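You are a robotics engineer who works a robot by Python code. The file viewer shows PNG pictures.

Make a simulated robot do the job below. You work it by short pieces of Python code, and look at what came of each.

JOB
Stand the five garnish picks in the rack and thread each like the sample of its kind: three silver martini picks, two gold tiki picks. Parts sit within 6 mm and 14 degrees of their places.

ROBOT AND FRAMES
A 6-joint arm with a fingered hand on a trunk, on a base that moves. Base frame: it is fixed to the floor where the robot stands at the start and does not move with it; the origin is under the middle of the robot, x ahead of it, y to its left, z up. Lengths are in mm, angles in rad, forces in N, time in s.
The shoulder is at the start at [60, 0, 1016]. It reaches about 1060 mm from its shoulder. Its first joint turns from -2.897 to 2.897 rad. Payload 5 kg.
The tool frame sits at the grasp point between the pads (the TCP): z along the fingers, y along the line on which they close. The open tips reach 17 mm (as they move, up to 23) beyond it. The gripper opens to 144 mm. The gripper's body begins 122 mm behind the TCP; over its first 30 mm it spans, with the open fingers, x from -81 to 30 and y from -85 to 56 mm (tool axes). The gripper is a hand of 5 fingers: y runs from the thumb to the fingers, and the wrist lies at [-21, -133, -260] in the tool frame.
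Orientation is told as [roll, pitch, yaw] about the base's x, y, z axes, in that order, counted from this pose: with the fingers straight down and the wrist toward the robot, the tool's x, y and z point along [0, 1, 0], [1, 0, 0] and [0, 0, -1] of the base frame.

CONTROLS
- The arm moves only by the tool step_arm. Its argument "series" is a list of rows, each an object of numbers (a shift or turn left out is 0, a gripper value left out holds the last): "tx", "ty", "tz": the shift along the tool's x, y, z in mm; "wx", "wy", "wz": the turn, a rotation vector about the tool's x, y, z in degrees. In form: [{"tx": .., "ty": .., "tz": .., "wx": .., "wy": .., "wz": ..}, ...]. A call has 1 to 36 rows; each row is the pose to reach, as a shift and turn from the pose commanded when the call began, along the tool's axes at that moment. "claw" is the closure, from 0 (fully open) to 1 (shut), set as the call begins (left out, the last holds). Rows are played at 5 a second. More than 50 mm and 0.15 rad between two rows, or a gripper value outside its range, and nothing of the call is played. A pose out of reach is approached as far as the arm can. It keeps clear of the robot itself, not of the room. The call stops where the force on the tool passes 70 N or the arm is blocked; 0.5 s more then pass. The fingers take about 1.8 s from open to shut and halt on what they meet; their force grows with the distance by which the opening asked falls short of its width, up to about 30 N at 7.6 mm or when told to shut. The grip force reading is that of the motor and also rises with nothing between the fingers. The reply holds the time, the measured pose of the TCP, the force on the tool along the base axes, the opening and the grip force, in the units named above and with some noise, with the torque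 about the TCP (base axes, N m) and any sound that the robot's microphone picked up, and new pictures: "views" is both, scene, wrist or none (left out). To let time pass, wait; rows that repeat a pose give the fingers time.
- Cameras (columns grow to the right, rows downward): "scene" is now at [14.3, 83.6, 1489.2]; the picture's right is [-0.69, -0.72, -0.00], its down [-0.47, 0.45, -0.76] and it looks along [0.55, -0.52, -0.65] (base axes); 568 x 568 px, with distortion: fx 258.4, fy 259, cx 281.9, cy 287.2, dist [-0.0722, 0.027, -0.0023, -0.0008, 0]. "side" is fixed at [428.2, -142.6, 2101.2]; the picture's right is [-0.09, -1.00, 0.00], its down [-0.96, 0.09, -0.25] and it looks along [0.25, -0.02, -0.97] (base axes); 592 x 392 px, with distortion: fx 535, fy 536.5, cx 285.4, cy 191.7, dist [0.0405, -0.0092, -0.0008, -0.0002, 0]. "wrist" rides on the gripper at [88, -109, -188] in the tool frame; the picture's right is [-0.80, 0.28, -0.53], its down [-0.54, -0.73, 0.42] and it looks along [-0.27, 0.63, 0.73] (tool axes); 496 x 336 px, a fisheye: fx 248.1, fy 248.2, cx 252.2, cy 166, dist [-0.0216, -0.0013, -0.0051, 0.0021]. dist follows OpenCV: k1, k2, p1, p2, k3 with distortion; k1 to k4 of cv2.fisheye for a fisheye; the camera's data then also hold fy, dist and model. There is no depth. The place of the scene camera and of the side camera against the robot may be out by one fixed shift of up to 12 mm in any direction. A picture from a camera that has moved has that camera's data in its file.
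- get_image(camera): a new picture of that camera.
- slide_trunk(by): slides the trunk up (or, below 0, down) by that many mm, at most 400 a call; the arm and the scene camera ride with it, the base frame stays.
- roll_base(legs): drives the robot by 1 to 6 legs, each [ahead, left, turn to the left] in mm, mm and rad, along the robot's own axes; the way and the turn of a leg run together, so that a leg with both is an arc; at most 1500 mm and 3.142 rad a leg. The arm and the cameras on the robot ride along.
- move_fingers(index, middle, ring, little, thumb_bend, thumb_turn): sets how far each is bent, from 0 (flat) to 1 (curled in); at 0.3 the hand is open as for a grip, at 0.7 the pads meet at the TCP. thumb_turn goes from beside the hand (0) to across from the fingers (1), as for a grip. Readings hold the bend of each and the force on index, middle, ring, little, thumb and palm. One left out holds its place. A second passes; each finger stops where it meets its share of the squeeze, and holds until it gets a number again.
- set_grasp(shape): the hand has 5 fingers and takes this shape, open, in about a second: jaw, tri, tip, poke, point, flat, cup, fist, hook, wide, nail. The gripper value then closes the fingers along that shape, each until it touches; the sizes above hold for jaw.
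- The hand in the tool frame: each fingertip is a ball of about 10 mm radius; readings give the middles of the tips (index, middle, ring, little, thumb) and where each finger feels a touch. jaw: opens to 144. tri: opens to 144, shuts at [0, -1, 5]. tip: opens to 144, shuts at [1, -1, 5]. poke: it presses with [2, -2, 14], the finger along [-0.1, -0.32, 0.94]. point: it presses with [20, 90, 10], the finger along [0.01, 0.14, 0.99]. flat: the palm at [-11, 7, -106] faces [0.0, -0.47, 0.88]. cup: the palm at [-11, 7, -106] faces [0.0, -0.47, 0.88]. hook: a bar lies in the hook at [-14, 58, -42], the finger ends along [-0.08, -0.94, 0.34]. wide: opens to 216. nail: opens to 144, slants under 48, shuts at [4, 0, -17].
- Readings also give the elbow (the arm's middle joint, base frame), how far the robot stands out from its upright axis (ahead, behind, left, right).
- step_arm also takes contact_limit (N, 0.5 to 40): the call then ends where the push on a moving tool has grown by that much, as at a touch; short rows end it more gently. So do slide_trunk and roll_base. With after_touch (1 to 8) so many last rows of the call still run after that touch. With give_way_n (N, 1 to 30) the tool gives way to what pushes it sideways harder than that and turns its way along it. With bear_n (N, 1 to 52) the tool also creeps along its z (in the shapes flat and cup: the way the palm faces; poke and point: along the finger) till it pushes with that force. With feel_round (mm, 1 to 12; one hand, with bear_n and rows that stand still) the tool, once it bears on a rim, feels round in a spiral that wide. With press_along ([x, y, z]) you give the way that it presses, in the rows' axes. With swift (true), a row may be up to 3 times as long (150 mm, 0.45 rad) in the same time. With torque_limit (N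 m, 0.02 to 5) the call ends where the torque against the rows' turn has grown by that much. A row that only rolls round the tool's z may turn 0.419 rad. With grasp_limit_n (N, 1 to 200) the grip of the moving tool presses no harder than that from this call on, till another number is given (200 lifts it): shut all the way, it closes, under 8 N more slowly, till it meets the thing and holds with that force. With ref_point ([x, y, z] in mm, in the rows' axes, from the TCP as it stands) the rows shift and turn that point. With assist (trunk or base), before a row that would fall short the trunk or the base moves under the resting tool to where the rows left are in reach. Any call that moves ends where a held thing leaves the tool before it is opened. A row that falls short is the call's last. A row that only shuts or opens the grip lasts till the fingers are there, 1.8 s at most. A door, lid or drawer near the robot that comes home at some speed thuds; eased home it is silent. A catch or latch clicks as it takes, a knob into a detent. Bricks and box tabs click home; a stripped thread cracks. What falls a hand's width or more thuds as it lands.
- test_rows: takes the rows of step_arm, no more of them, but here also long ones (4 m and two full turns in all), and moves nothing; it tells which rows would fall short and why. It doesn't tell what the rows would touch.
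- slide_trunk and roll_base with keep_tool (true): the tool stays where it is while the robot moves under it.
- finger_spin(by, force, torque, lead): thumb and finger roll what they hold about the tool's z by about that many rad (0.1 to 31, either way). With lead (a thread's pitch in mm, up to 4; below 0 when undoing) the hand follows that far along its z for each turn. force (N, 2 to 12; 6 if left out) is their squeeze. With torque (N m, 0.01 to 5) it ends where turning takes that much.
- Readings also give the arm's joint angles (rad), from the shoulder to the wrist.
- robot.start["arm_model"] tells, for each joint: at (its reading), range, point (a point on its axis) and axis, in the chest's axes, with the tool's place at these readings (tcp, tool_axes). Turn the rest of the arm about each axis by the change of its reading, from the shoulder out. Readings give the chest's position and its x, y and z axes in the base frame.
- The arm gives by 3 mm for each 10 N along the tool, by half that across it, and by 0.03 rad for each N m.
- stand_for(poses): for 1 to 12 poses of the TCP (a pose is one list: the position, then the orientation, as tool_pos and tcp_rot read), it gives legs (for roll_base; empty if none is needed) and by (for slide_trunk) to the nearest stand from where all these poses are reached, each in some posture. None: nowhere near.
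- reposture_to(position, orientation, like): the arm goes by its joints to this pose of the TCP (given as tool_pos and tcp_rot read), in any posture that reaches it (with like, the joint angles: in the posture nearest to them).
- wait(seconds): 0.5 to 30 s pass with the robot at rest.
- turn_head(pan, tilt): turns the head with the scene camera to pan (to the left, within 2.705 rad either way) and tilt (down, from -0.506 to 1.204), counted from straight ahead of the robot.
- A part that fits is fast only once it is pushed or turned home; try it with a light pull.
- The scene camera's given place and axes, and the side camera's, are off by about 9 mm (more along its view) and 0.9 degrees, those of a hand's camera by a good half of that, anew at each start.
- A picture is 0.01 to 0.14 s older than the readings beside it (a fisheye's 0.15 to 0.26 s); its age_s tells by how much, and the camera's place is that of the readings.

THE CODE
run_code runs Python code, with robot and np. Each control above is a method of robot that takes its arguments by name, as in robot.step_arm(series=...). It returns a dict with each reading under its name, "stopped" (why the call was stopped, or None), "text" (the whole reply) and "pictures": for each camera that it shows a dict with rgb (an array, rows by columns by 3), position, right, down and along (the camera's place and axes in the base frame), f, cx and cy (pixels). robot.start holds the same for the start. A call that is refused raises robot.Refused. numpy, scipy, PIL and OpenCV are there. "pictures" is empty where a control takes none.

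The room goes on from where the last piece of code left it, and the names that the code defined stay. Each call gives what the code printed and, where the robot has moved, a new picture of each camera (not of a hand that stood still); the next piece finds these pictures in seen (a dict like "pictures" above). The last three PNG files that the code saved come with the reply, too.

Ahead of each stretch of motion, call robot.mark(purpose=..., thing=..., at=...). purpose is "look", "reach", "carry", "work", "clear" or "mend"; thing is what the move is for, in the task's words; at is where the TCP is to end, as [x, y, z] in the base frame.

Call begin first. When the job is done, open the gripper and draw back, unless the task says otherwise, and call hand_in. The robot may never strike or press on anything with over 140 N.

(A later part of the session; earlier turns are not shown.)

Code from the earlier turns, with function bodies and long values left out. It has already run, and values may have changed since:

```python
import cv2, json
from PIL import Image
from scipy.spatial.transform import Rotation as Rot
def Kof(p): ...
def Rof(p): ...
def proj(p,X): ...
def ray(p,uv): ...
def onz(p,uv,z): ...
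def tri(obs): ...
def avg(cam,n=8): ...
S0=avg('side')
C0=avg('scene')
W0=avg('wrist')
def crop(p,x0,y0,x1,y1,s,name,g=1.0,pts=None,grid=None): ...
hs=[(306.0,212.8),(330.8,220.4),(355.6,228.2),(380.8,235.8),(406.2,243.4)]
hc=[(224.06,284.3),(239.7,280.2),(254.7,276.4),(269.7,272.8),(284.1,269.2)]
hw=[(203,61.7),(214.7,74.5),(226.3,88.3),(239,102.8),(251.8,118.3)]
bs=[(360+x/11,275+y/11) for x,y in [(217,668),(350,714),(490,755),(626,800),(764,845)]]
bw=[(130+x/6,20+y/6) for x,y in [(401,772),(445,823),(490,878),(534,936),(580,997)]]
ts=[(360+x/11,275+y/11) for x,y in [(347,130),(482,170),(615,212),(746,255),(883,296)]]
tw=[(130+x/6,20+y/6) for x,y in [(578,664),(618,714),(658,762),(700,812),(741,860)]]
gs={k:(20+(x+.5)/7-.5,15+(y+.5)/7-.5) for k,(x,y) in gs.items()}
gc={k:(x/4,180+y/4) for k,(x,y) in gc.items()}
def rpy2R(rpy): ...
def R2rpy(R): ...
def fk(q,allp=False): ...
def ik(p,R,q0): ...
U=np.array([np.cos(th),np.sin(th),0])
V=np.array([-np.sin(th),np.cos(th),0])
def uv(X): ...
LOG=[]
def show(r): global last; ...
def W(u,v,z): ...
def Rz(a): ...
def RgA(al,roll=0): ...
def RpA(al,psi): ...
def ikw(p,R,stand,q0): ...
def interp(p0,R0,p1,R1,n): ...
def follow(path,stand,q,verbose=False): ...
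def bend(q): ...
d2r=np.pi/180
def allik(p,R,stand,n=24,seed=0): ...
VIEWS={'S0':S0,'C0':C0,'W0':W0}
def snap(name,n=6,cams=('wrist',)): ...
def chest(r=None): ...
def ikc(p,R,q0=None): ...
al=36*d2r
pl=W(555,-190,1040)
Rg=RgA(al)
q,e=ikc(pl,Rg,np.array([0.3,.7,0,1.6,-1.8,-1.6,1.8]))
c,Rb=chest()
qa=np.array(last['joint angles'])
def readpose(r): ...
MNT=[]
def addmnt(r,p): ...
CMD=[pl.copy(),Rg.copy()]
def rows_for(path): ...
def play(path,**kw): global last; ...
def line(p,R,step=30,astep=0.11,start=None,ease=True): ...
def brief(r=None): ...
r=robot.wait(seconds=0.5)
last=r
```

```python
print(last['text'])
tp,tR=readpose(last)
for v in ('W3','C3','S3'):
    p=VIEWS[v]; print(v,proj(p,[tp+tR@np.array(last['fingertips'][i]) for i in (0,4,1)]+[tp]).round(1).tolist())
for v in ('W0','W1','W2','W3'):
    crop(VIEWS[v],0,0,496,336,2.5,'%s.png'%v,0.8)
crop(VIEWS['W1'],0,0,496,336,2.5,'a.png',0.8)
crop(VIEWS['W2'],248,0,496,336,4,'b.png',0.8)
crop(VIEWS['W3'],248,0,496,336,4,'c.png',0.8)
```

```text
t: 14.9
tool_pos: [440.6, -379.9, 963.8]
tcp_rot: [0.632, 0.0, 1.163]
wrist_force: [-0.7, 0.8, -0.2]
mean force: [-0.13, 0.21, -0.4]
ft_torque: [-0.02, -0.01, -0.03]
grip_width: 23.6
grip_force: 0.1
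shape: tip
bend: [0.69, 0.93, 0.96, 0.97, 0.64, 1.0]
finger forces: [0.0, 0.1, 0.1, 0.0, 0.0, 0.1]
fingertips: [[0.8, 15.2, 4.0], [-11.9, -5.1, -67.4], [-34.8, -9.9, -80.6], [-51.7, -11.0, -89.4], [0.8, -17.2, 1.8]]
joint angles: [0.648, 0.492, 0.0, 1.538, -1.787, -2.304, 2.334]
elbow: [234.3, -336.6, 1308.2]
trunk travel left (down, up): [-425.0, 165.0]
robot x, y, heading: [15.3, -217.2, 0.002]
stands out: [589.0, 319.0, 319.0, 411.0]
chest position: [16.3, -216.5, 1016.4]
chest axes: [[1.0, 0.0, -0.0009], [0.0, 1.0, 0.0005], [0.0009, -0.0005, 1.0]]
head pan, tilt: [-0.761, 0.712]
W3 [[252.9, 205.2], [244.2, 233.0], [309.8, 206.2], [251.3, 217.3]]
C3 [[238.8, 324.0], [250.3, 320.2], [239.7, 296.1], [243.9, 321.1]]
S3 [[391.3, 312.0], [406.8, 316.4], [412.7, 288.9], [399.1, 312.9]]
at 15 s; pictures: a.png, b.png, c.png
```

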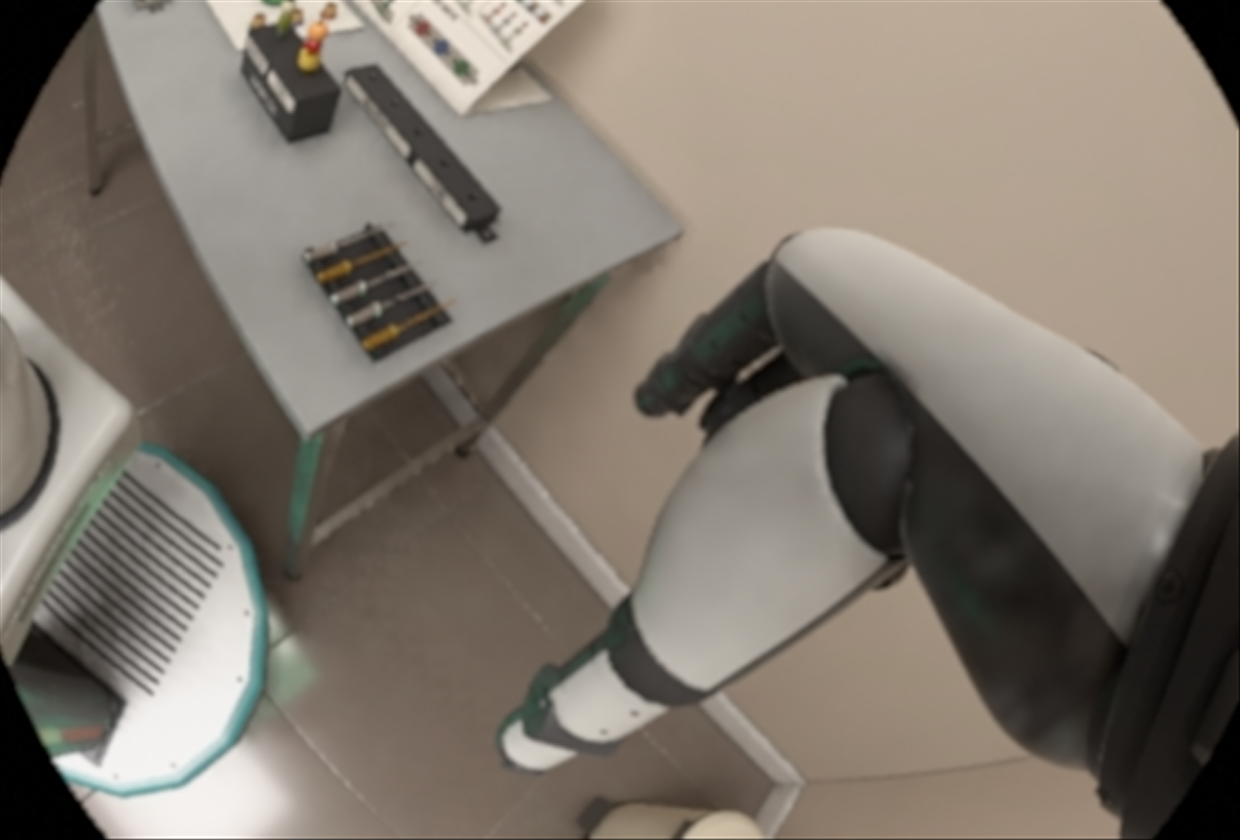

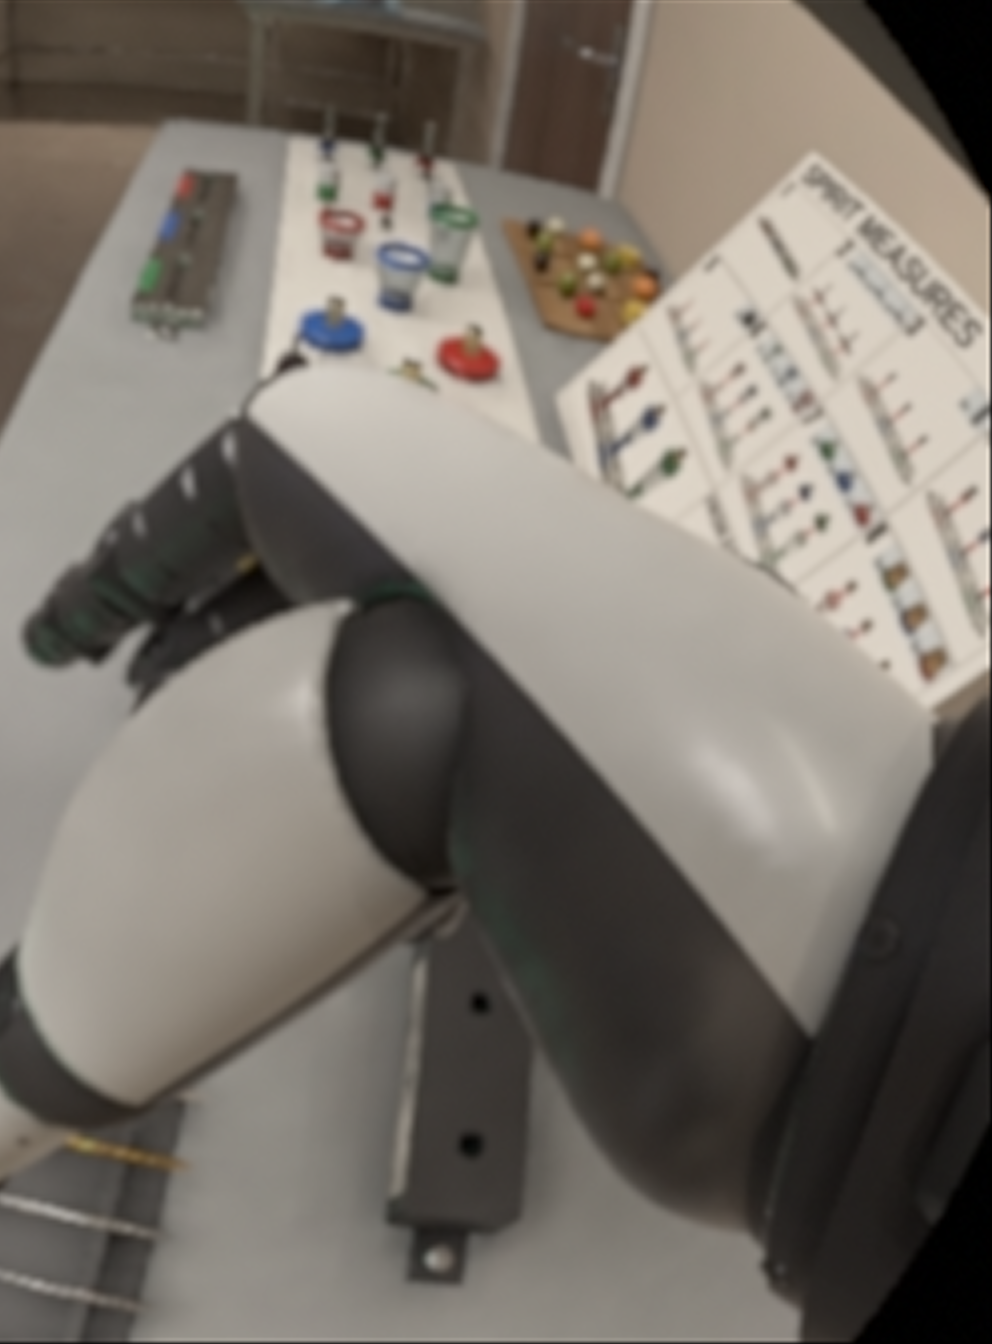

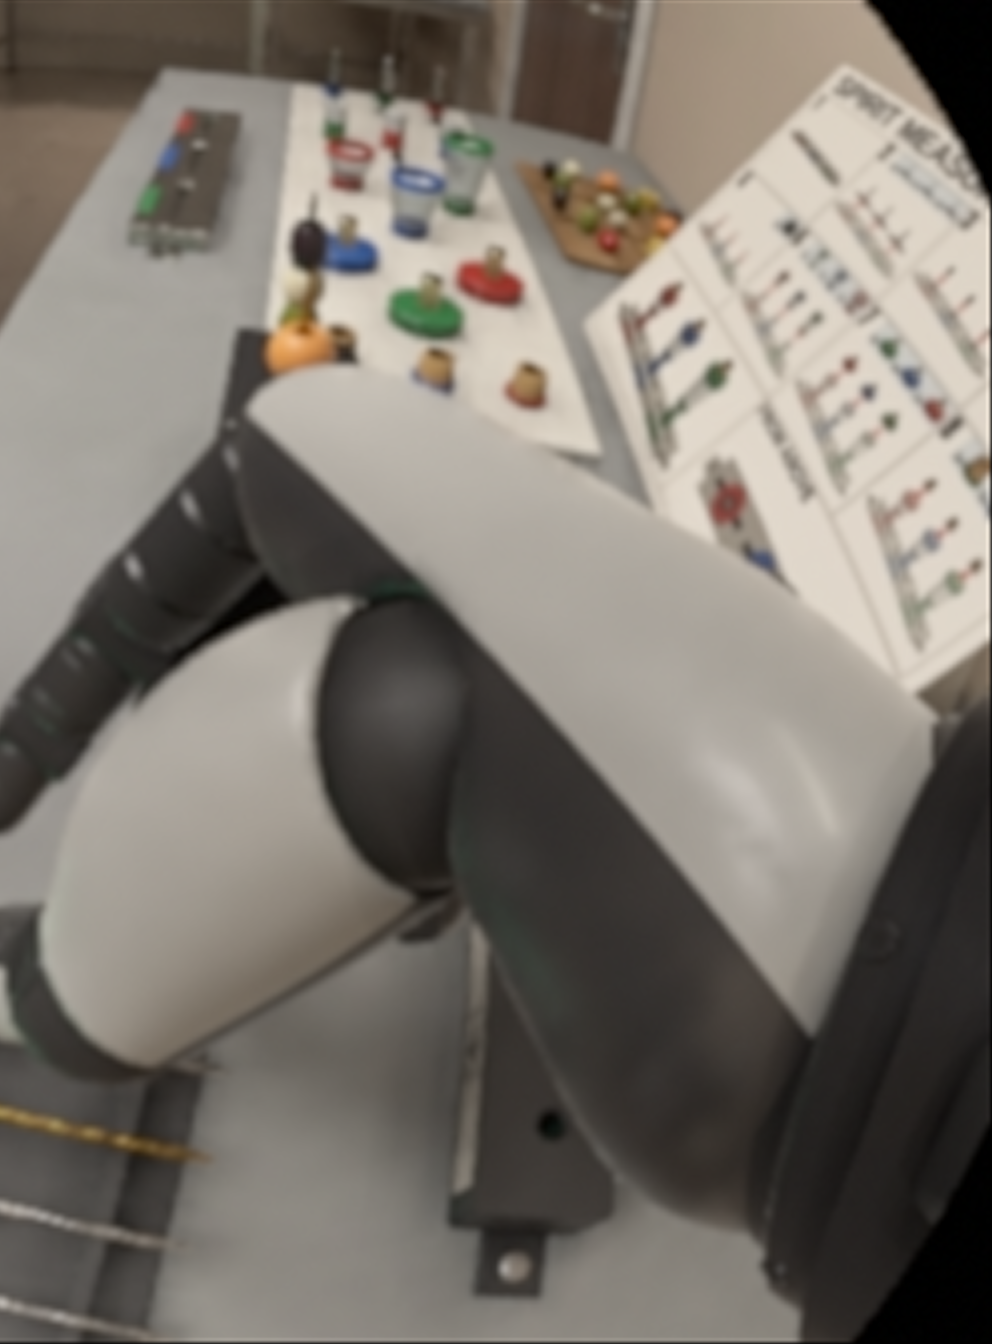

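```python
crop(VIEWS['W1'],90,0,240,155,7,'a.png',0.7)
crop(VIEWS['C1'],120,265,310,385,6.5,'b.png',0.7)
crop(VIEWS['W2'],190,250,390,336,6,'c.png',0.7)
```

```text
at 15 s; pictures: a.png, b.png, c.png
```

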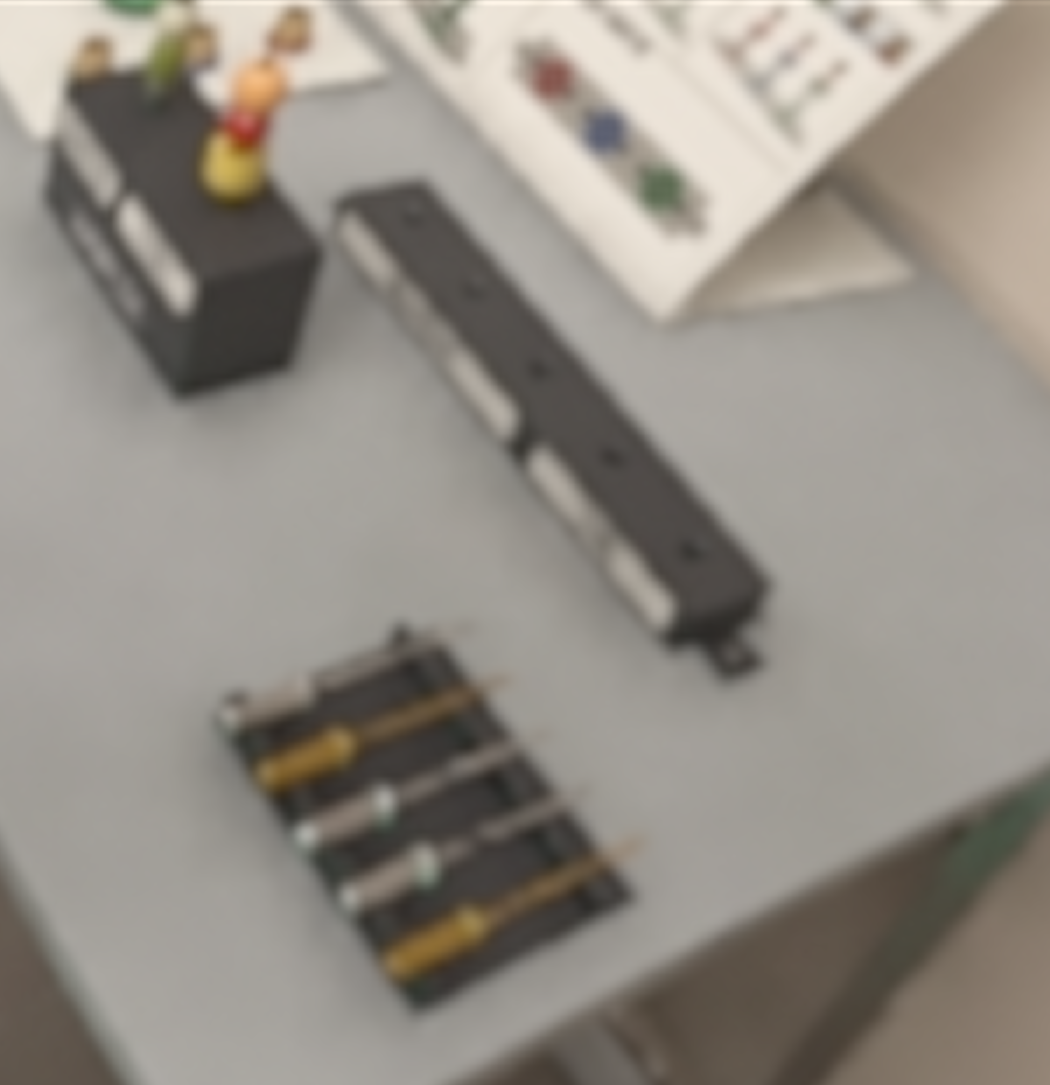

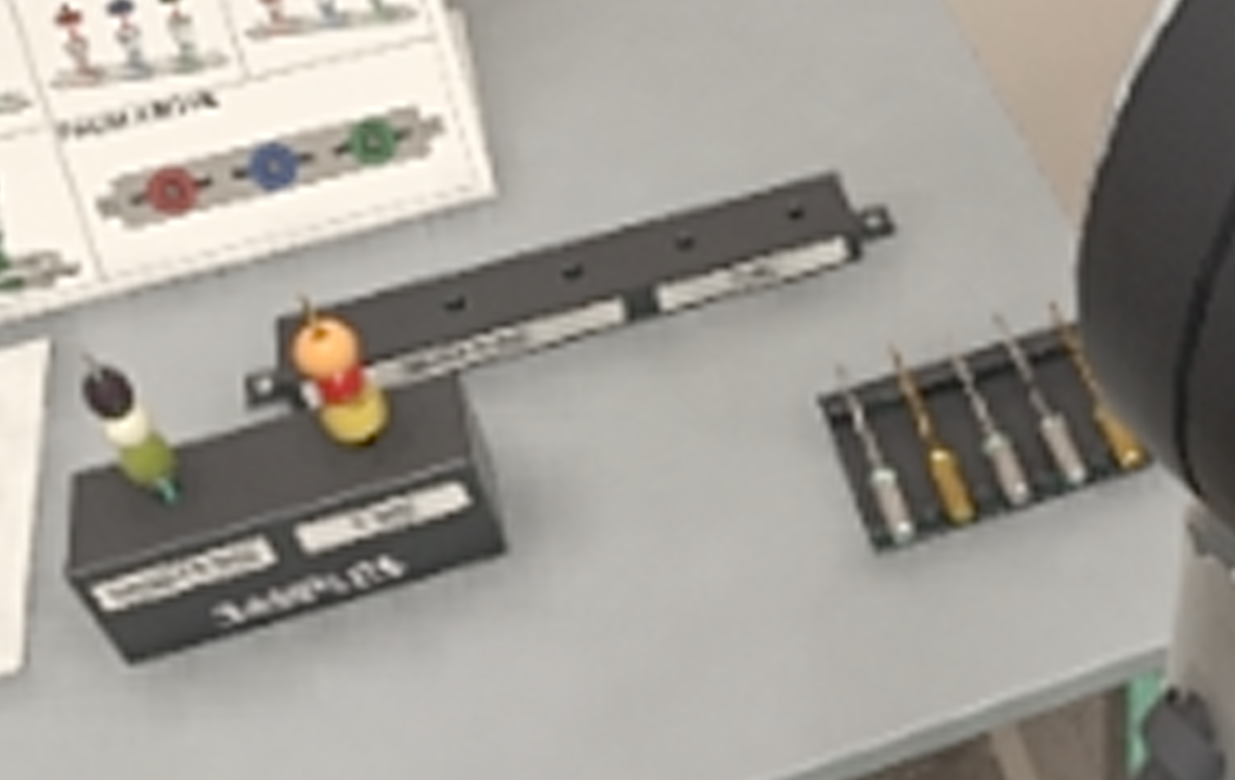

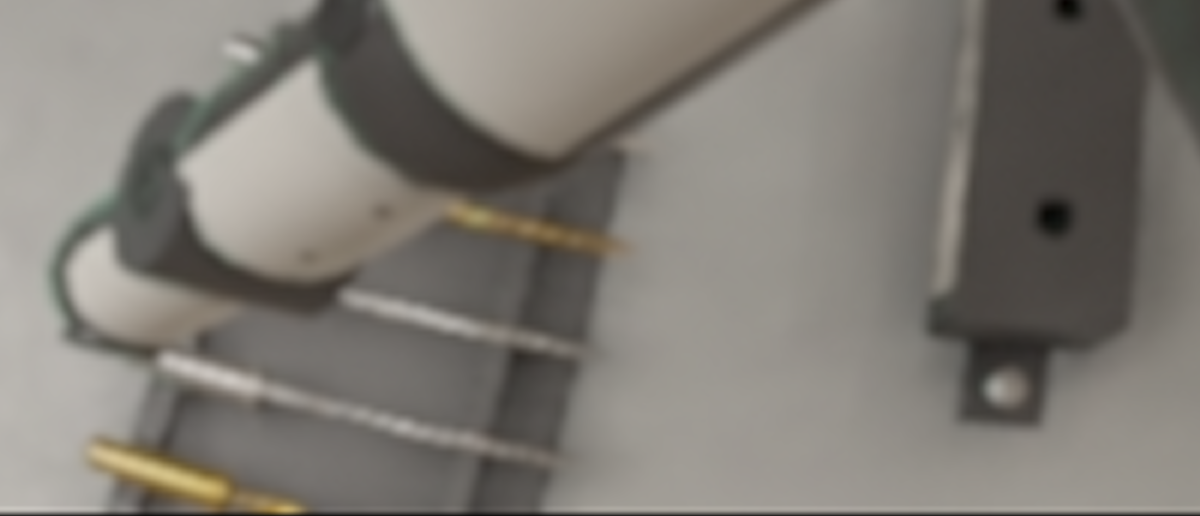

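```python
OBS={}  # name -> {view:(u,v,sigma)}
def ob(name,view,u,v,s=0.5): OBS.setdefault(name,{})[view]=(float(u),float(v),s)
def obc(view,x0,y0,sc,d,s=0.5):
    for k,(x,y) in d.items(): ob(k,view,x0+x/sc,y0+y/sc,s)
def gray(p): return np.asarray(p['rgb'],np.float32)@np.array([.3,.5,.2],np.float32)
def darkblob(p,u,v,r):
    g=gray(p)
    for it in range(4):
        x0,y0=int(round(u)),int(round(v)); R=int(np.ceil(r+1.5))
        yy,xx=np.mgrid[y0-R:y0+R+1,x0-R:x0+R+1]; pa=g[y0-R:y0+R+1,x0-R:x0+R+1]
        d=np.hypot(xx-u,yy-v); bg=np.median(pa[(d>r)&(d<r+1.5)])
        w=np.clip(bg-pa-0.12*(bg-pa[d<=r].min()),0,None)*(d<=r)
        u,v=(w*xx).sum()/w.sum(),(w*yy).sum()/w.sum()
    return u,v
for i in range(5):
    ob('h%d'%(i+1),'S0',*darkblob(S0,*hs[i],4),0.2); ob('h%d'%(i+1),'C0',*darkblob(C0,*hc[i],2.6),0.3); ob('h%d'%(i+1),'W0',*darkblob(W0,*hw[i],3),0.3)
for i,(x,y) in enumerate([(413,216),(472,290),(539,370),(612,457),(692,551)]): ob('h%d'%(i+1),'W1',*darkblob(VIEWS['W1'],90+x/7,y/7,3),0.3)
for i,(x,y) in enumerate([(455,304),(573,272),(685,243),(796,214)]): ob('h%d'%(i+2),'C1',*darkblob(VIEWS['C1'],120+x/6.5,265+y/6.5,2.6),0.3)
ob('h4','W2',*darkblob(VIEWS['W2'],248+480/4,1002/4,4.5),0.25); ob('h5','W2',*darkblob(VIEWS['W2'],248+471/4,1144/4,5),0.25); ob('h5','W3',*darkblob(VIEWS['W3'],248+552/4,1125/4,5),0.4)
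obc('S0',229.6,179.6,5,{'sL':(294,150),'sR':(960,353)},0.6)
obc('W2',190,250,6,{'sR':(1005,387),'b5':(88,450),'t2':(640,247),'c5':(228,493),'c4':(262,390)},0.6)
obc('W3',248,0,4,{'sR':(514,1267),'cTL':(845,65),'cBL':(584,322),'matTR':(602,457),'capG':(431,282),'capR':(497,252),'capB':(348,218),'dR':(728,503),'O_s':(300,350),'K_s':(308,243),'R2':(608,240),'matTL':(293,84),'brdBL':(515,163),'tabFL':(165,68)},0.8)
obc('W2',248,0,4,{'cTL':(813,152),'cBL':(555,393),'capR':(476,329),'capB':(336,301),'R2':(585,306),'O1':(591,239),'O2':(643,288),'matTL':(288,136),'brdBL':(501,217),'tabFL':(168,119)},0.8)
obc('W3',160,170,7,{'b1':(397,545),'b2':(343,683),'b3':(288,827),'b4':(234,974),'b5':(179,1121),'t1':(1010,680),'t2':(992,838),'c2':(535,736),'c3':(485,884),'c4':(433,1037)},0.6)
obc('W1',90,0,7,{'dR':(551,79),'dB':(604,132),'dG':(661,189),'cBR':(666,322),'O_s':(259,87),'sR':(733,658),'b1':(224,717),'b2':(260,777),'b3':(301,837),'b4':(345,902),'b5':(390,968),'t2':(515,679),'t5':(645,843),'t1':(478,625),'c2':(345,744),'c3':(386,803),'c4':(428,865),'c5':(474,925)},0.6)
obc('W0',130,20,6,{'dR':(527,110),'dB':(584,170),'dG':(639,230),'cBR':(650,352),'O_s':(375,159),'sR':(760,676),'matTR':(374,94),'matBR':(82,148),'K_s':(279,38),'c1':(468,732),'c2':(510,785),'c3':(547,838)},0.6)
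obc('C1',120,265,6.5,{'dR':(172,190),'dB':(273,166),'dG':(373,141),'cBR':(496,196),'O_s':(326,348),'K_s':(108,391),'sL':(264,386),'sR':(875,221),'b1':(903,535),'b2':(963,516),'b3':(1019,497),'b4':(1075,478),'b5':(1132,461),'t1':(837,364),'t2':(892,343),'t4':(996,313),'t5':(1051,299),'matTR':(51,339),'matBR':(22,669)},0.6)
obc('C0',0,180,4,{'dR':(793,346),'dB':(847,333),'dG':(899,321),'cBR':(962,352),'cTL':(430,132),'cTR':(894,54),'cBL':(533,456),'O_s':(929,403),'K_s':(819,419),'matTR':(730,425),'matBR':(751,582),'capG':(587,506),'capR':(498,485),'capB':(482,577),'brdBL':(68,558)},0.6)
obc('S0',0,0,2.1,{'dR':(611,321),'dB':(657,335),'dG':(704,349),'cBR':(742,390),'cTL':(401,52),'cTR':(820,172),'cBL':(392,287),'O_s':(633,544),'K_s':(553,517),'matTR':(534,352),'matBR':(478,524),'capG':(402,399),'capR':(355,334),'capB':(315,424),'brdBL':(82,185),'tabBR':(1032,292)},0.7)
obc('W0',0,0,2.4,{'cTR':(728,52),'tabFR':(500,531)},1.0); obc('W1',0,0,2.5,{'tabFR':(304,436),'tabBR':(683,233)},1.0); ob('tabBR','C0',288.5,230.5,1.0)
for i in range(5):
    ob('b%d'%(i+1),'S0',*bs[i],0.6); ob('b%d'%(i+1),'W0',*bw[i],0.6); ob('t%d'%(i+1),'S0',*ts[i],0.9); ob('t%d'%(i+1),'W0',*tw[i],0.9)
obc('S0',360,275,11,{'c1':(255,497),'c2':(392,538),'c3':(526,582),'c4':(663,632),'c5':(797,665)},0.6)
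for k in gs: ob(k,'S0',*gs[k],0.5); ob(k,'C0',*gc[k],0.5)
DEL={'W':np.zeros(6),'C':np.zeros(6),'S':np.zeros(6)}; PTS={}; VD={}
def cal(p,kind=None,d=None,extra=None):
    if kind is None: kind='W' if p['model']=='fisheye' else ('S' if p['f']>400 else 'C')
    d=DEL[kind] if d is None else d
    if extra is not None: d=d+extra
    R=Rof(p); q=dict(p); q['position']=p['position']+R.T@d[:3]
    R2=Rot.from_rotvec(d[3:]/1000).as_matrix().T@R
    q['right'],q['down'],q['along']=R2; return q
def cv_(v): return cal(VIEWS[v],extra=VD.get(v))
from scipy.sparse import lil_matrix
TOOLOBS=[]  # (view, point in tool frame, u, v, sigma, tool pose)
def ba(verbose=True,vs=(0.4,0.6)):
    names=[n for n in OBS if len(OBS[n])>=2]; views=sorted({v for n in names for v in OBS[n]})
    for n in names:
        if n not in PTS: PTS[n]=tri([(cal(VIEWS[v]),np.array(o[:2])) for v,o in OBS[n].items()])[0]
    fv=[v for v in views if v[0]!='S']
    x0=np.r_[DEL['W'],DEL['C'],DEL['S'],np.concatenate([VD.get(v,np.zeros(6)) for v in fv]),np.concatenate([PTS[n] for n in names])]
    o0=18+6*len(fv); per={v:[i for i,n in enumerate(names) if v in OBS[n]] for v in views}
    uvs={v:np.array([OBS[names[i]][v] for i in per[v]]) for v in views}
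    def f(x):
        P=x[o0:].reshape(-1,3); res=[]
        for v in views:
            k='WCS'.index(v[0]); ex=x[18+6*fv.index(v):24+6*fv.index(v)] if v in fv else None
            q=cal(VIEWS[v],v[0],x[6*k:6*k+6],ex); res.append(((proj(q,P[per[v]])-uvs[v][:,:2])/uvs[v][:,2:]).ravel())
        res.append(x[:6]/np.r_[[4]*3,[8]*3]); res.append(x[6:18]/np.tile(np.r_[[12]*3,[15]*3],2))
        res.append(x[18:o0]/np.tile(np.r_[[vs[0]]*3,[vs[1]]*3],len(fv)))
        for v,X,u_,v_,s in TOOLOBS:
            k='WCS'.index(v[0]); ex=x[18+6*fv.index(v):24+6*fv.index(v)] if v in fv else None
            res.append((proj(cal(VIEWS[v],v[0],x[6*k:6*k+6],ex),X)[0]-[u_,v_])/s)
        return np.concatenate(res)
    m=len(f(x0)); Sp=lil_matrix((m,len(x0)),dtype=int); r0=0
    for v in views:
        k='WCS'.index(v[0])
        for i in per[v]:
            Sp[r0:r0+2,6*k:6*k+6]=1; Sp[r0:r0+2,o0+3*i:o0+3*i+3]=1
            if v in fv: Sp[r0:r0+2,18+6*fv.index(v):24+6*fv.index(v)]=1
            r0+=2
    for j in range(o0): Sp[r0+j,j]=1
    Sp[r0+o0:,:o0]=1
    from scipy.optimize._numdiff import approx_derivative,group_columns
    Sp=Sp.tocsr(); grp=group_columns(Sp); x=x0.copy()
    for it in range(8):
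        r=f(x); J=approx_derivative(f,x,method='2-point',abs_step=1e-3,sparsity=(Sp,grp)).toarray()
        w=1/np.sqrt(np.maximum(1,np.abs(r)/1.5)); w[r0:r0+o0]=1
        Jw=J*w[:,None]; H=Jw.T@Jw; dx=-np.linalg.solve(H+1e-9*np.eye(len(x)),Jw.T@(r*w)); x+=dx
        if np.abs(dx).max()<0.02: break
    sd=np.sqrt(np.diag(np.linalg.inv(H))); r=f(x)
    for k,kk in enumerate('WCS'): DEL[kk]=x[6*k:6*k+6]
    for i,v in enumerate(fv): VD[v]=x[18+6*i:24+6*i]
    for i,n in enumerate(names): PTS[n]=x[o0+3*i:o0+3*i+3]; SD[n]=sd[o0+3*i:o0+3*i+3]
    if verbose:
        print('rms',np.sqrt(np.mean(r[:r0]**2)).round(2),'n',r0//2)
        for k,kk in enumerate('WCS'): print(kk,DEL[kk],'sd',sd[6*k:6*k+6])
        j=0
        for v in views:
            for i in per[v]:
                if np.hypot(*r[j:j+2])>3.2: print(' out',v,names[i],(r[j:j+2]*OBS[names[i]][v][2]).round(1))
                j+=2
        if TOOLOBS: print('tool res',r[r0+o0:].round(1))
SD={}
ba()
for n in sorted(PTS): print(n,uv(PTS[n])[0].round(1),SD[n].round(1))
```

```text
rms 0.41 n 208
W [ 7.61  4.36 -0.89  6.23  0.33  5.62] sd [1.99 3.14 2.03 2.09 3.76 2.18]
C [  1.6   -2.95 -15.63  -6.51 -16.93  13.4 ] sd [3.48 4.22 2.84 4.21 4.15 2.65]
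S [ 9.96 -4.87  3.35  0.17 12.54 -5.16] sd [4.81 6.37 4.3  5.15 4.03 3.28]
G1 [933.8 672.  887.1] [5.1 4.4 5.3]
G2 [857.  674.6 886.8] [4.8 4.2 5.2]
G3 [863.4 578.5 887.5] [4.4 3.9 5.1]
K1 [978.2 666.2 885.4] [5.3 4.4 5.5]
K2 [852.9 719.6 885. ] [5.  4.4 5.2]
K3 [844.6 623.7 886.8] [4.5 4.  5.1]
K_s [ 607.9  111.7 1000.1] [2.2 2.2 3.6]
O1 [922.7 734.7 884.9] [5.1 4.5 4.9]
O2 [961.1 631.1 883.4] [4.8 4.3 4.9]
O_s [608.6  28.5 992.3] [2.1 2.1 3.5]
R1 [978.6 570.7 883.4] [5.  4.2 5.5]
R2 [874.3 540.7 885. ] [4.  3.8 4.4]
W1 [884.3 750.2 884.2] [5.2 4.5 5.3]
W2 [901.2 657.1 883.4] [4.9 4.2 5.3]
W3 [901.5 612.3 884.9] [4.7 4.1 5.2]
Y1 [964.5 718.9 883. ] [5.5 4.6 5.5]
Y2 [933.4 560.2 883.1] [4.7 4.  5.3]
b1 [ 516.7 -185.2  881. ] [1.9 1.8 3.7]
b2 [ 516.8 -212.9  881.4] [1.9 1.8 3.7]
b3 [ 517.4 -240.9  882.1] [1.9 1.8 3.7]
b4 [ 517.8 -268.7  881.5] [1.9 1.8 3.7]
b5 [ 517.9 -296.8  881.1] [1.9 1.8 3.7]
brdBL [824.8 767.4 871.5] [5.  4.5 4.7]
c1 [ 551.3 -184.6  882.7] [2.2 2.1 4.4]
c2 [ 551.8 -212.8  882.5] [1.9 1.9 3.8]
c3 [ 551.8 -240.   881.5] [1.9 1.9 3.8]
c4 [ 551.8 -268.1  881.2] [1.9 1.8 4. ]
c5 [ 552.5 -295.5  882.3] [2.  1.9 4.1]
cBL [820.4 382.7 871. ] [3.4 3.4 4.3]
cBR [831.  -36.  867.9] [2.9 2.8 4.3]
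cTL [ 970.7  384.2 1128.2] [3.5 3.5 3.9]
cTR [ 977.7  -32.2 1127.4] [3.4 3.2 4.5]
capB [636.4 396.3 905. ] [3. 3. 4.]
capG [692.6 318.1 902. ] [2.9 3.  4.1]
capR [746.1 393.  904.8] [3.2 3.2 4.1]
dB [848.8  73.7 907.9] [3.  2.9 4.2]
dG [849.2  20.3 908.5] [3.  2.8 4.2]
dR [847.9 127.4 908. ] [2.9 2.9 3.9]
h1 [727.7  51.  885.5] [2.2 2.4 3.7]
h2 [728.2  -8.9 886.7] [2.1 2.4 3.7]
h3 [728.3 -68.4 887.7] [2.1 2.3 3.7]
h4 [ 729.4 -128.2  887.9] [2.  2.3 3.7]
h5 [ 730.3 -187.9  888.3] [2.1 2.3 3.7]
matBR [592.6 198.5 866.6] [2.7 2.5 4.2]
matTL [577.2 943.3 868.5] [40.9 99.9 29.5]
matTR [798.7 201.5 869.3] [3. 3. 4.]
sL [726.1  93.  867.4] [2.9 2.7 5.3]
sR [ 731.1 -229.6  867.4] [2.3 2.3 4.1]
t1 [ 626.7 -182.9  880.9] [2.1 2.1 3.9]
t2 [ 628.9 -210.9  879.7] [2. 2. 4.]
t3 [ 628.1 -238.9  879.8] [2.8 2.7 5.5]
t4 [ 628.2 -266.6  881.6] [2.8 2.7 4.9]
t5 [ 628.8 -295.1  881.5] [2.6 2.2 4.3]
tabBR [1049.8 -325.   862.8] [3.9 4.1 6.1]
tabFL [418.6 969.4 864.3] [ 30.1 110.8  30.8]
tabFR [ 432.5 -334.2  859.2] [3.9 2.3 8. ]
at 15 s; pictures: none, as the robot has not moved
```

```python
snap('3b',3,('wrist','scene','side'))
tp,tR=readpose(last)
tips=[tp+tR@np.array(last['fingertips'][i]) for i in (0,4,1)]
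def circ(p,X,r,n=24):
    d=X-p['position']; d/=np.linalg.norm(d); a=np.cross(d,[0.1,0.2,1]); a/=np.linalg.norm(a); b=np.cross(d,a)
    t=np.linspace(0,2*np.pi,n,endpoint=False); return proj(p,X+r*(np.outer(np.cos(t),a)+np.outer(np.sin(t),b)))
def dots(o,pts,x0,y0,s,col=(0,255,255)):
    for u_,v_ in pts:
        if np.isfinite(u_) and abs(u_)<1e4 and abs(v_)<1e4: cv2.circle(o,(int(round((u_-x0)*s*16)),int(round((v_-y0)*s*16))),20,col,-1,cv2.LINE_AA,4)
    return o
def view(p,c,half,s,pts=None,g=0.7,name=None,pts2=None):
    x0,y0=int(round(c[0]))-half,int(round(c[1]))-half
    o=crop(p,x0,y0,x0+2*half,y0+2*half,s,None,g)
    if pts is not None: dots(o,pts,x0,y0,s)
    if pts2 is not None: dots(o,pts2,x0,y0,s,(255,0,255))
    cv2.putText(o,'%d,%d x%g'%(x0,y0,s),(4,16),0,0.55,(255,255,0),1)
    if name: Image.fromarray(o).save(name)
    return o
out=[]
for v,h,s in (('W3b',50,6),('C3b',20,15),('S3b',25,12)):
    p=cal(VIEWS[v]); out.append(view(p,proj(p,tp)[0],h,s,np.vstack([circ(p,X,9.3) for X in tips[:2]])))
Image.fromarray(np.hstack(out)).save('a.png')
out=[]
r2=VIEWS['W2']['read']; tp2,tR2=readpose(r2); tips2=[tp2+tR2@np.array(r2['fingertips'][i]) for i in (0,4,1)]
for v,h,s in (('W2',100,3),('C2',30,10),('S2',60,5)):
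    p=cal(VIEWS[v]); out.append(view(p,proj(p,tp2)[0],h,s,np.vstack([circ(p,X,9.3) for X in tips2[:2]])))
Image.fromarray(np.hstack(out)).save('b.png')
```

```text
at 15 s; pictures: a.png, b.png
```

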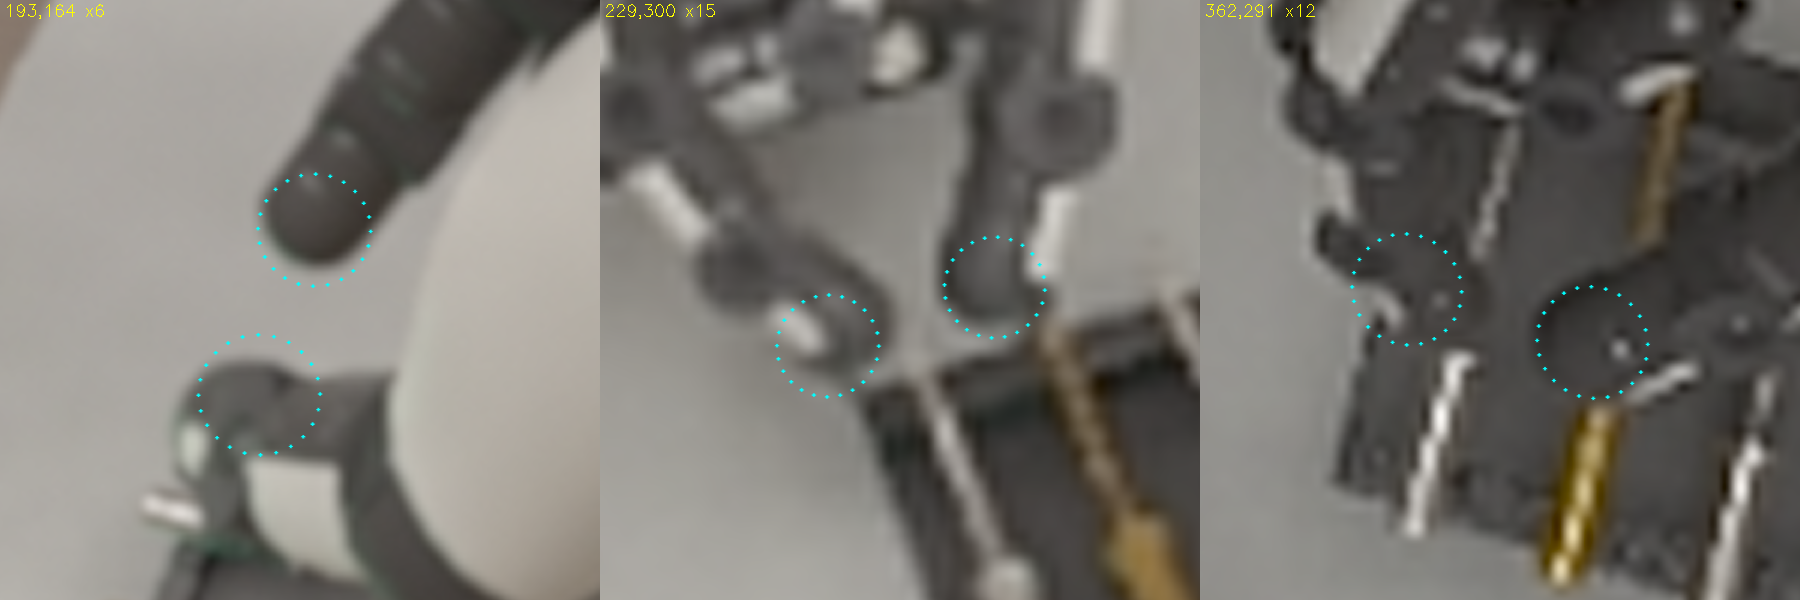

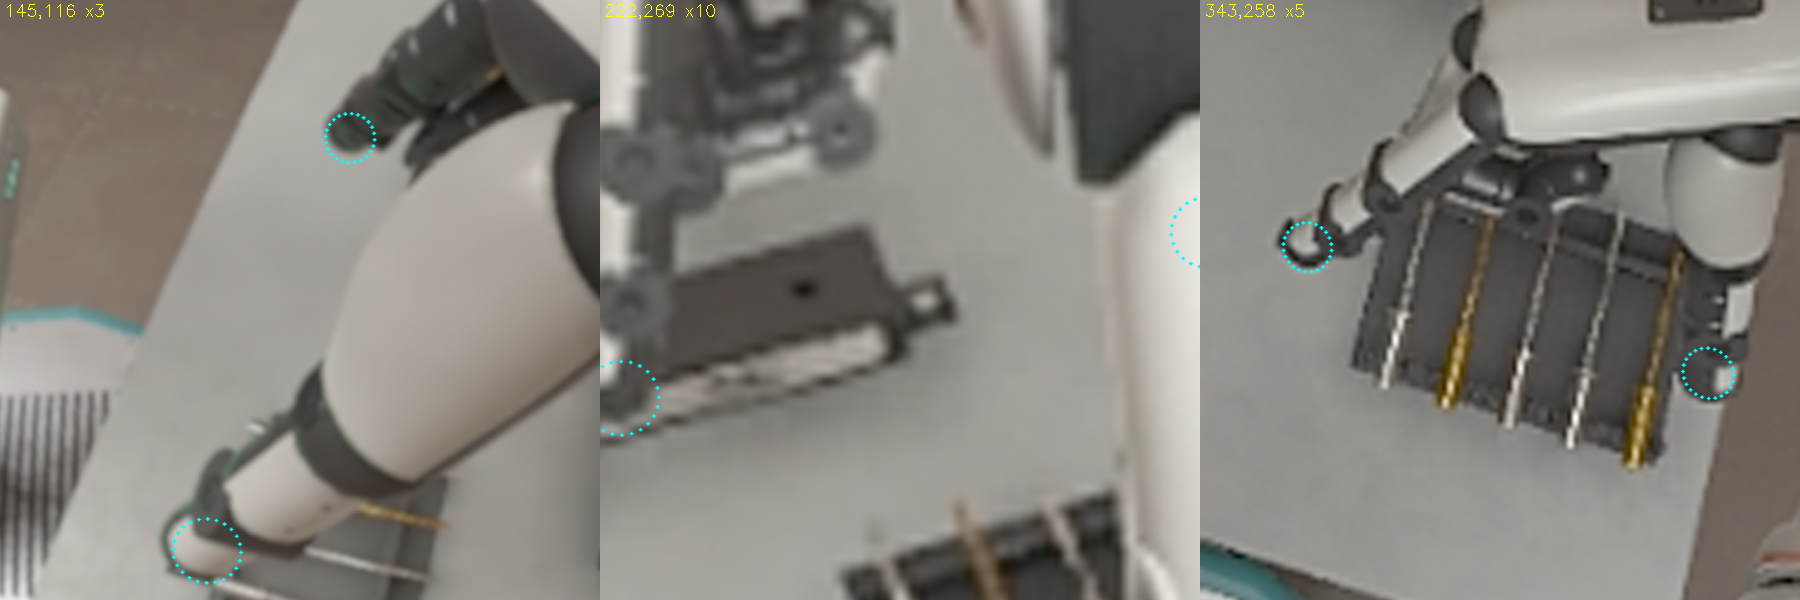

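```python
for i in range(2):
    r=robot.wait(seconds=0.5); last=r; brief(); print(r['bend'])
snap('3',8,('wrist','scene','side'))
tp,tR=readpose(last)
tips=[tp+tR@np.array(last['fingertips'][i]) for i in (0,4,1)]
out=[]
for v,h,s in (('W3',50,6),('C3',20,15),('S3',25,12)):
    p=cal(VIEWS[v]); print(p['age_s']); out.append(view(p,proj(p,tp)[0],h,s,np.vstack([circ(p,X,9.3) for X in tips[:2]])))
Image.fromarray(np.hstack(out)).save('a.png')
```

```text
t 15.4 uvz [ 555.  -174.4  963.7] cmd [ 555. -175.  965.] F [-0.6, 0.6, -1.0] w 21.9 gf 0.0 ff [0.0, 0.1, 0.0, 0.0, 0.0, 0.1] idx [1.2, 20.1, 5.0] thb [-0.2, -22.1, 3.4] stop None
[0.64, 0.93, 0.95, 0.96, 0.64, 1.0]
t 15.9 uvz [ 555.  -174.4  963.7] cmd [ 555. -175.  965.] F [-0.4, 1.0, 0.0] w 21.9 gf 0.0 ff [0.0, 0.0, 0.0, 0.0, 0.1, 0.0] idx [1.2, 20.1, 5.0] thb [-0.2, -22.1, 3.4] stop None
[0.64, 0.93, 0.95, 0.96, 0.64, 1.0]
0.21
0.022
0.104
at 16 s; pictures: scene, wrist, side, a.png
```

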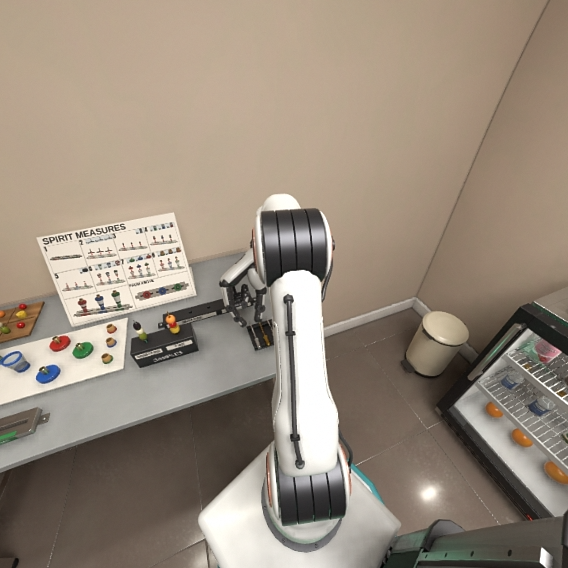

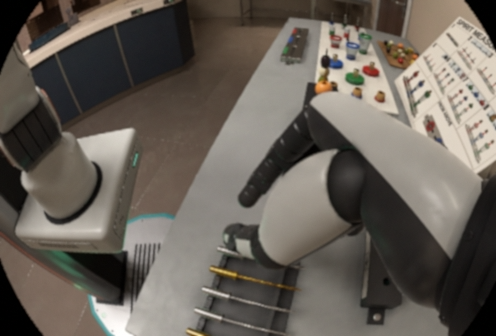

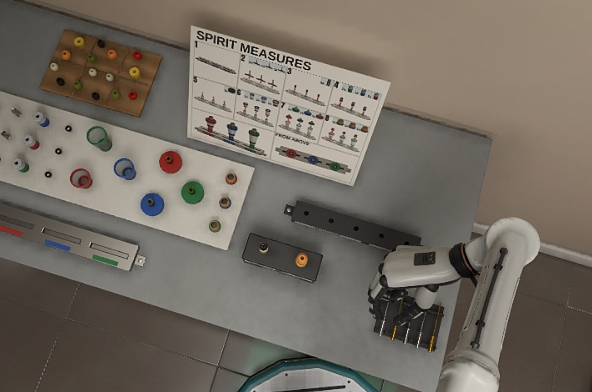

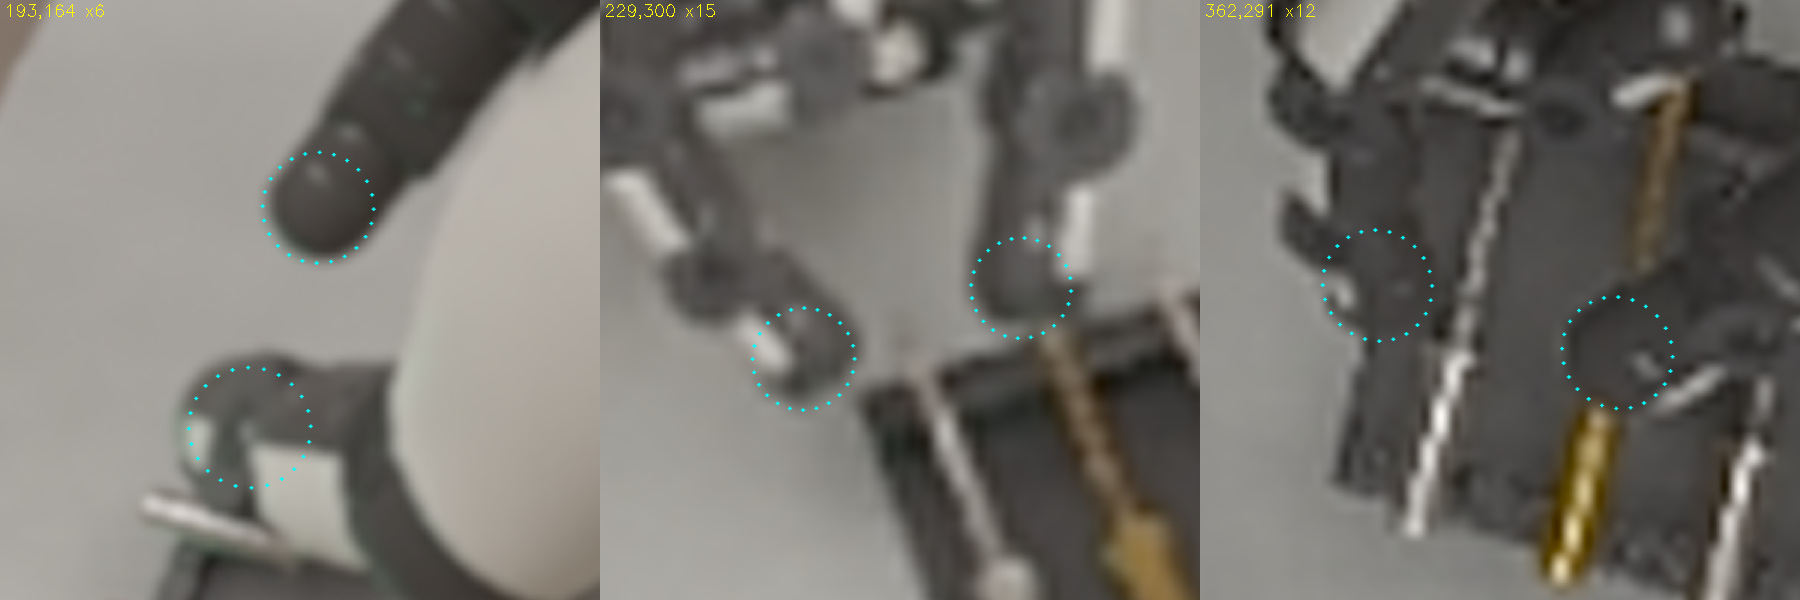

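```python
addmnt(last,VIEWS['W3'])
def mount():
    return np.mean([m[0] for m in MNT],0),Rot.from_matrix([m[1] for m in MNT]).mean().as_matrix()
MP=np.array([88.,-108.6,-188.]); MR=mount()[1]; print(mount()[0])
def toolpose(p):
    R=Rof(p).T@MR.T; return p['position']-R@MP,R
for v in ('W0','W1','W2','W3'):
    tp,tR=toolpose(VIEWS[v]); rd=VIEWS[v].get('read',robot.start); print(v,tp,np.array(rd['tool_pos'])-tp,1000*Rot.from_matrix(rpy2R(rd['tcp_rot'])@tR.T).as_rotvec())
print('cmd',CMD[0],1000*Rot.from_matrix(tR@CMD[1].T).as_rotvec())
tp,tR=toolpose(VIEWS['W3']); ft=np.array(last['fingertips'])
I3,T3=tp+tR@ft[0],tp+tR@ft[4]
tp2,tR2=toolpose(VIEWS['W2']); ft2=np.array(VIEWS['W2']['read']['fingertips']); I2,T2=tp2+tR2@ft2[0],tp2+tR2@ft2[4]
VIEWS['C1b']=VIEWS['C3']
ob('h2','C3',*darkblob(VIEWS['C3'],190,311.8,2.6),0.3); ob('h3','C3',*darkblob(VIEWS['C3'],208.1,306.9,2.6),0.3)
for n in ('dR','dB','dG','cBR','O_s','K_s','sL','b1','b2','matTR','matBR'): OBS[n]['C3']=OBS[n]['C1']
print(np.abs(gray(VIEWS['C3'])-gray(VIEWS['C1']))[230:380,30:200].mean(), VIEWS['C3']['position']-VIEWS['C1']['position'],1000*Rot.from_matrix(Rof(VIEWS['C3'])@Rof(VIEWS['C1']).T).as_rotvec(), cv2.phaseCorrelate(gray(VIEWS['C1'])[210:380,20:200].astype(float),gray(VIEWS['C3'])[210:380,20:200].astype(float)))
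TOOLOBS[:]=[('W3',I3,246.7,199.0,0.5),('W3',T3,235.3,235.0,0.7),('C3',I3,229+208/15,300+350/15,0.4),('C3',T3,229+420/15,300+275/15,0.4),
 ('S0',T3,362+415/12,291+350/12,0.5),('S0',I2,343+105/5,258+244/5,0.5),('S0',T2,343+511/5,258+376/5,0.5),('W2',I2,145+348/3,116+136/3,0.7)]
ba()
for n in ['b1','c1','t1','b2','c2','t2','b3','c3','b4','c4','b5','c5','t5','h1','h2','h3','h4','h5','matTR','matBR','sR']: print(n,uv(PTS[n])[0].round(1),SD[n].round(1))
from scipy.ndimage import map_coordinates
def rect(p,O,ax,ay,nx,ny,res):
    xs=np.arange(nx)*res; ys=np.arange(ny)*res
    G=O+xs[None,:,None]*ax+ys[:,None,None]*ay; q=proj(p,G.reshape(-1,3)).reshape(ny,nx,2).astype(np.float32)
    return cv2.remap(np.asarray(p['rgb'],np.float32),q[...,0],q[...,1],cv2.INTER_CUBIC)
def sv(a,name,g=0.7): Image.fromarray((np.clip(a/255,0,1)**g*255).astype(np.uint8)).save(name)
a=rect(cv_('W3'),W(505,-170,881),U,-V,1100,1100,0.125); sv(a,'a.png')
a=np.hstack([rect(cv_(v),PTS['h5']-20*U+20*V,U,-V,400,400,0.1) for v in ('W2','W3','S0')]); sv(a,'b.png',0.5)
```

```text
[  88.09 -108.34 -188.77]
W0 [ 154.74 -429.15 1157.8 ] [-0.14  0.05  0.7 ] [-1.42  0.18 -1.95]
W1 [ 170.03 -643.7  1157.93] [-2.23  0.3  -0.23] [-1.93  0.74 -0.68]
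W2 [ 433.63 -393.99 1040.33] [ 0.37 -1.01 -1.33] [ 0.4  -2.4   1.58]
W3 [ 441.36 -381.21  964.83] [-0.76  1.31 -1.13] [ 0.97  2.56 -0.46]
cmd [ 440.36 -380.44  965.  ] [ 0.49  0.82 -0.26]
3.7552412 [ 2.1 -0.6  0. ] [ 1.22 -0.5   0.54] ((-0.0907531572622986, 0.12252738856153655), 0.9750531925509142)
rms 0.41 n 221
W [ 8.04  4.32 -1.16  6.38  0.27  5.22] sd [0.74 0.7  0.85 1.71 2.06 1.61]
C [  2.16  -2.15 -15.49  -5.38 -17.77  13.46] sd [2.68 2.99 2.18 3.68 3.48 2.09]
S [ 9.32 -1.01  3.42  3.5  13.12 -5.88] sd [3.87 4.36 2.97 3.71 3.48 1.96]
tool res [ 0.5 -0.2  0.4  1.2 -0.3 -0.4  0.6  0.3  1.7 -0.4  0.   1.3 -1.7 -0.6 -1.1 -1.2]
b1 [ 517.2 -185.1  880.9] [0.6 0.7 1.3]
c1 [ 551.8 -184.6  882.7] [1.3 1.2 2.9]
t1 [ 627.2 -182.9  880.8] [0.9 0.9 1.9]
b2 [ 517.3 -212.9  881.3] [0.6 0.7 1.3]
c2 [ 552.3 -212.7  882.4] [0.7 0.7 1.6]
t2 [ 629.4 -210.8  879.7] [0.8 0.8 1.9]
b3 [ 517.9 -240.9  881.9] [0.6 0.7 1.4]
c3 [ 552.4 -240.   881.4] [0.7 0.7 1.7]
b4 [ 518.3 -268.7  881.3] [0.7 0.7 1.4]
c4 [ 552.2 -268.1  881.1] [0.6 0.7 2. ]
b5 [ 518.3 -296.8  881. ] [0.6 0.6 1.4]
c5 [ 552.9 -295.4  882.3] [0.8 0.8 2.2]
t5 [ 629.4 -295.1  881.5] [1.7 1.2 2.5]
h1 [728.   51.  885.7] [1.1 1.  1.4]
h2 [728.5  -8.9 887. ] [1.  0.9 1.3]
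h3 [728.6 -68.5 888. ] [0.9 0.9 1.3]
h4 [ 729.8 -128.1  888.2] [0.8 0.8 1.2]
h5 [ 730.7 -187.8  888.5] [0.8 0.8 1.2]
matTR [799.  201.4 869.5] [2.1 1.7 2.1]
matBR [592.8 198.4 866.7] [2.  1.4 2.4]
sR [ 731.6 -229.5  867.5] [1.2 1.  2.2]
at 16 s; pictures: a.png, b.png
```

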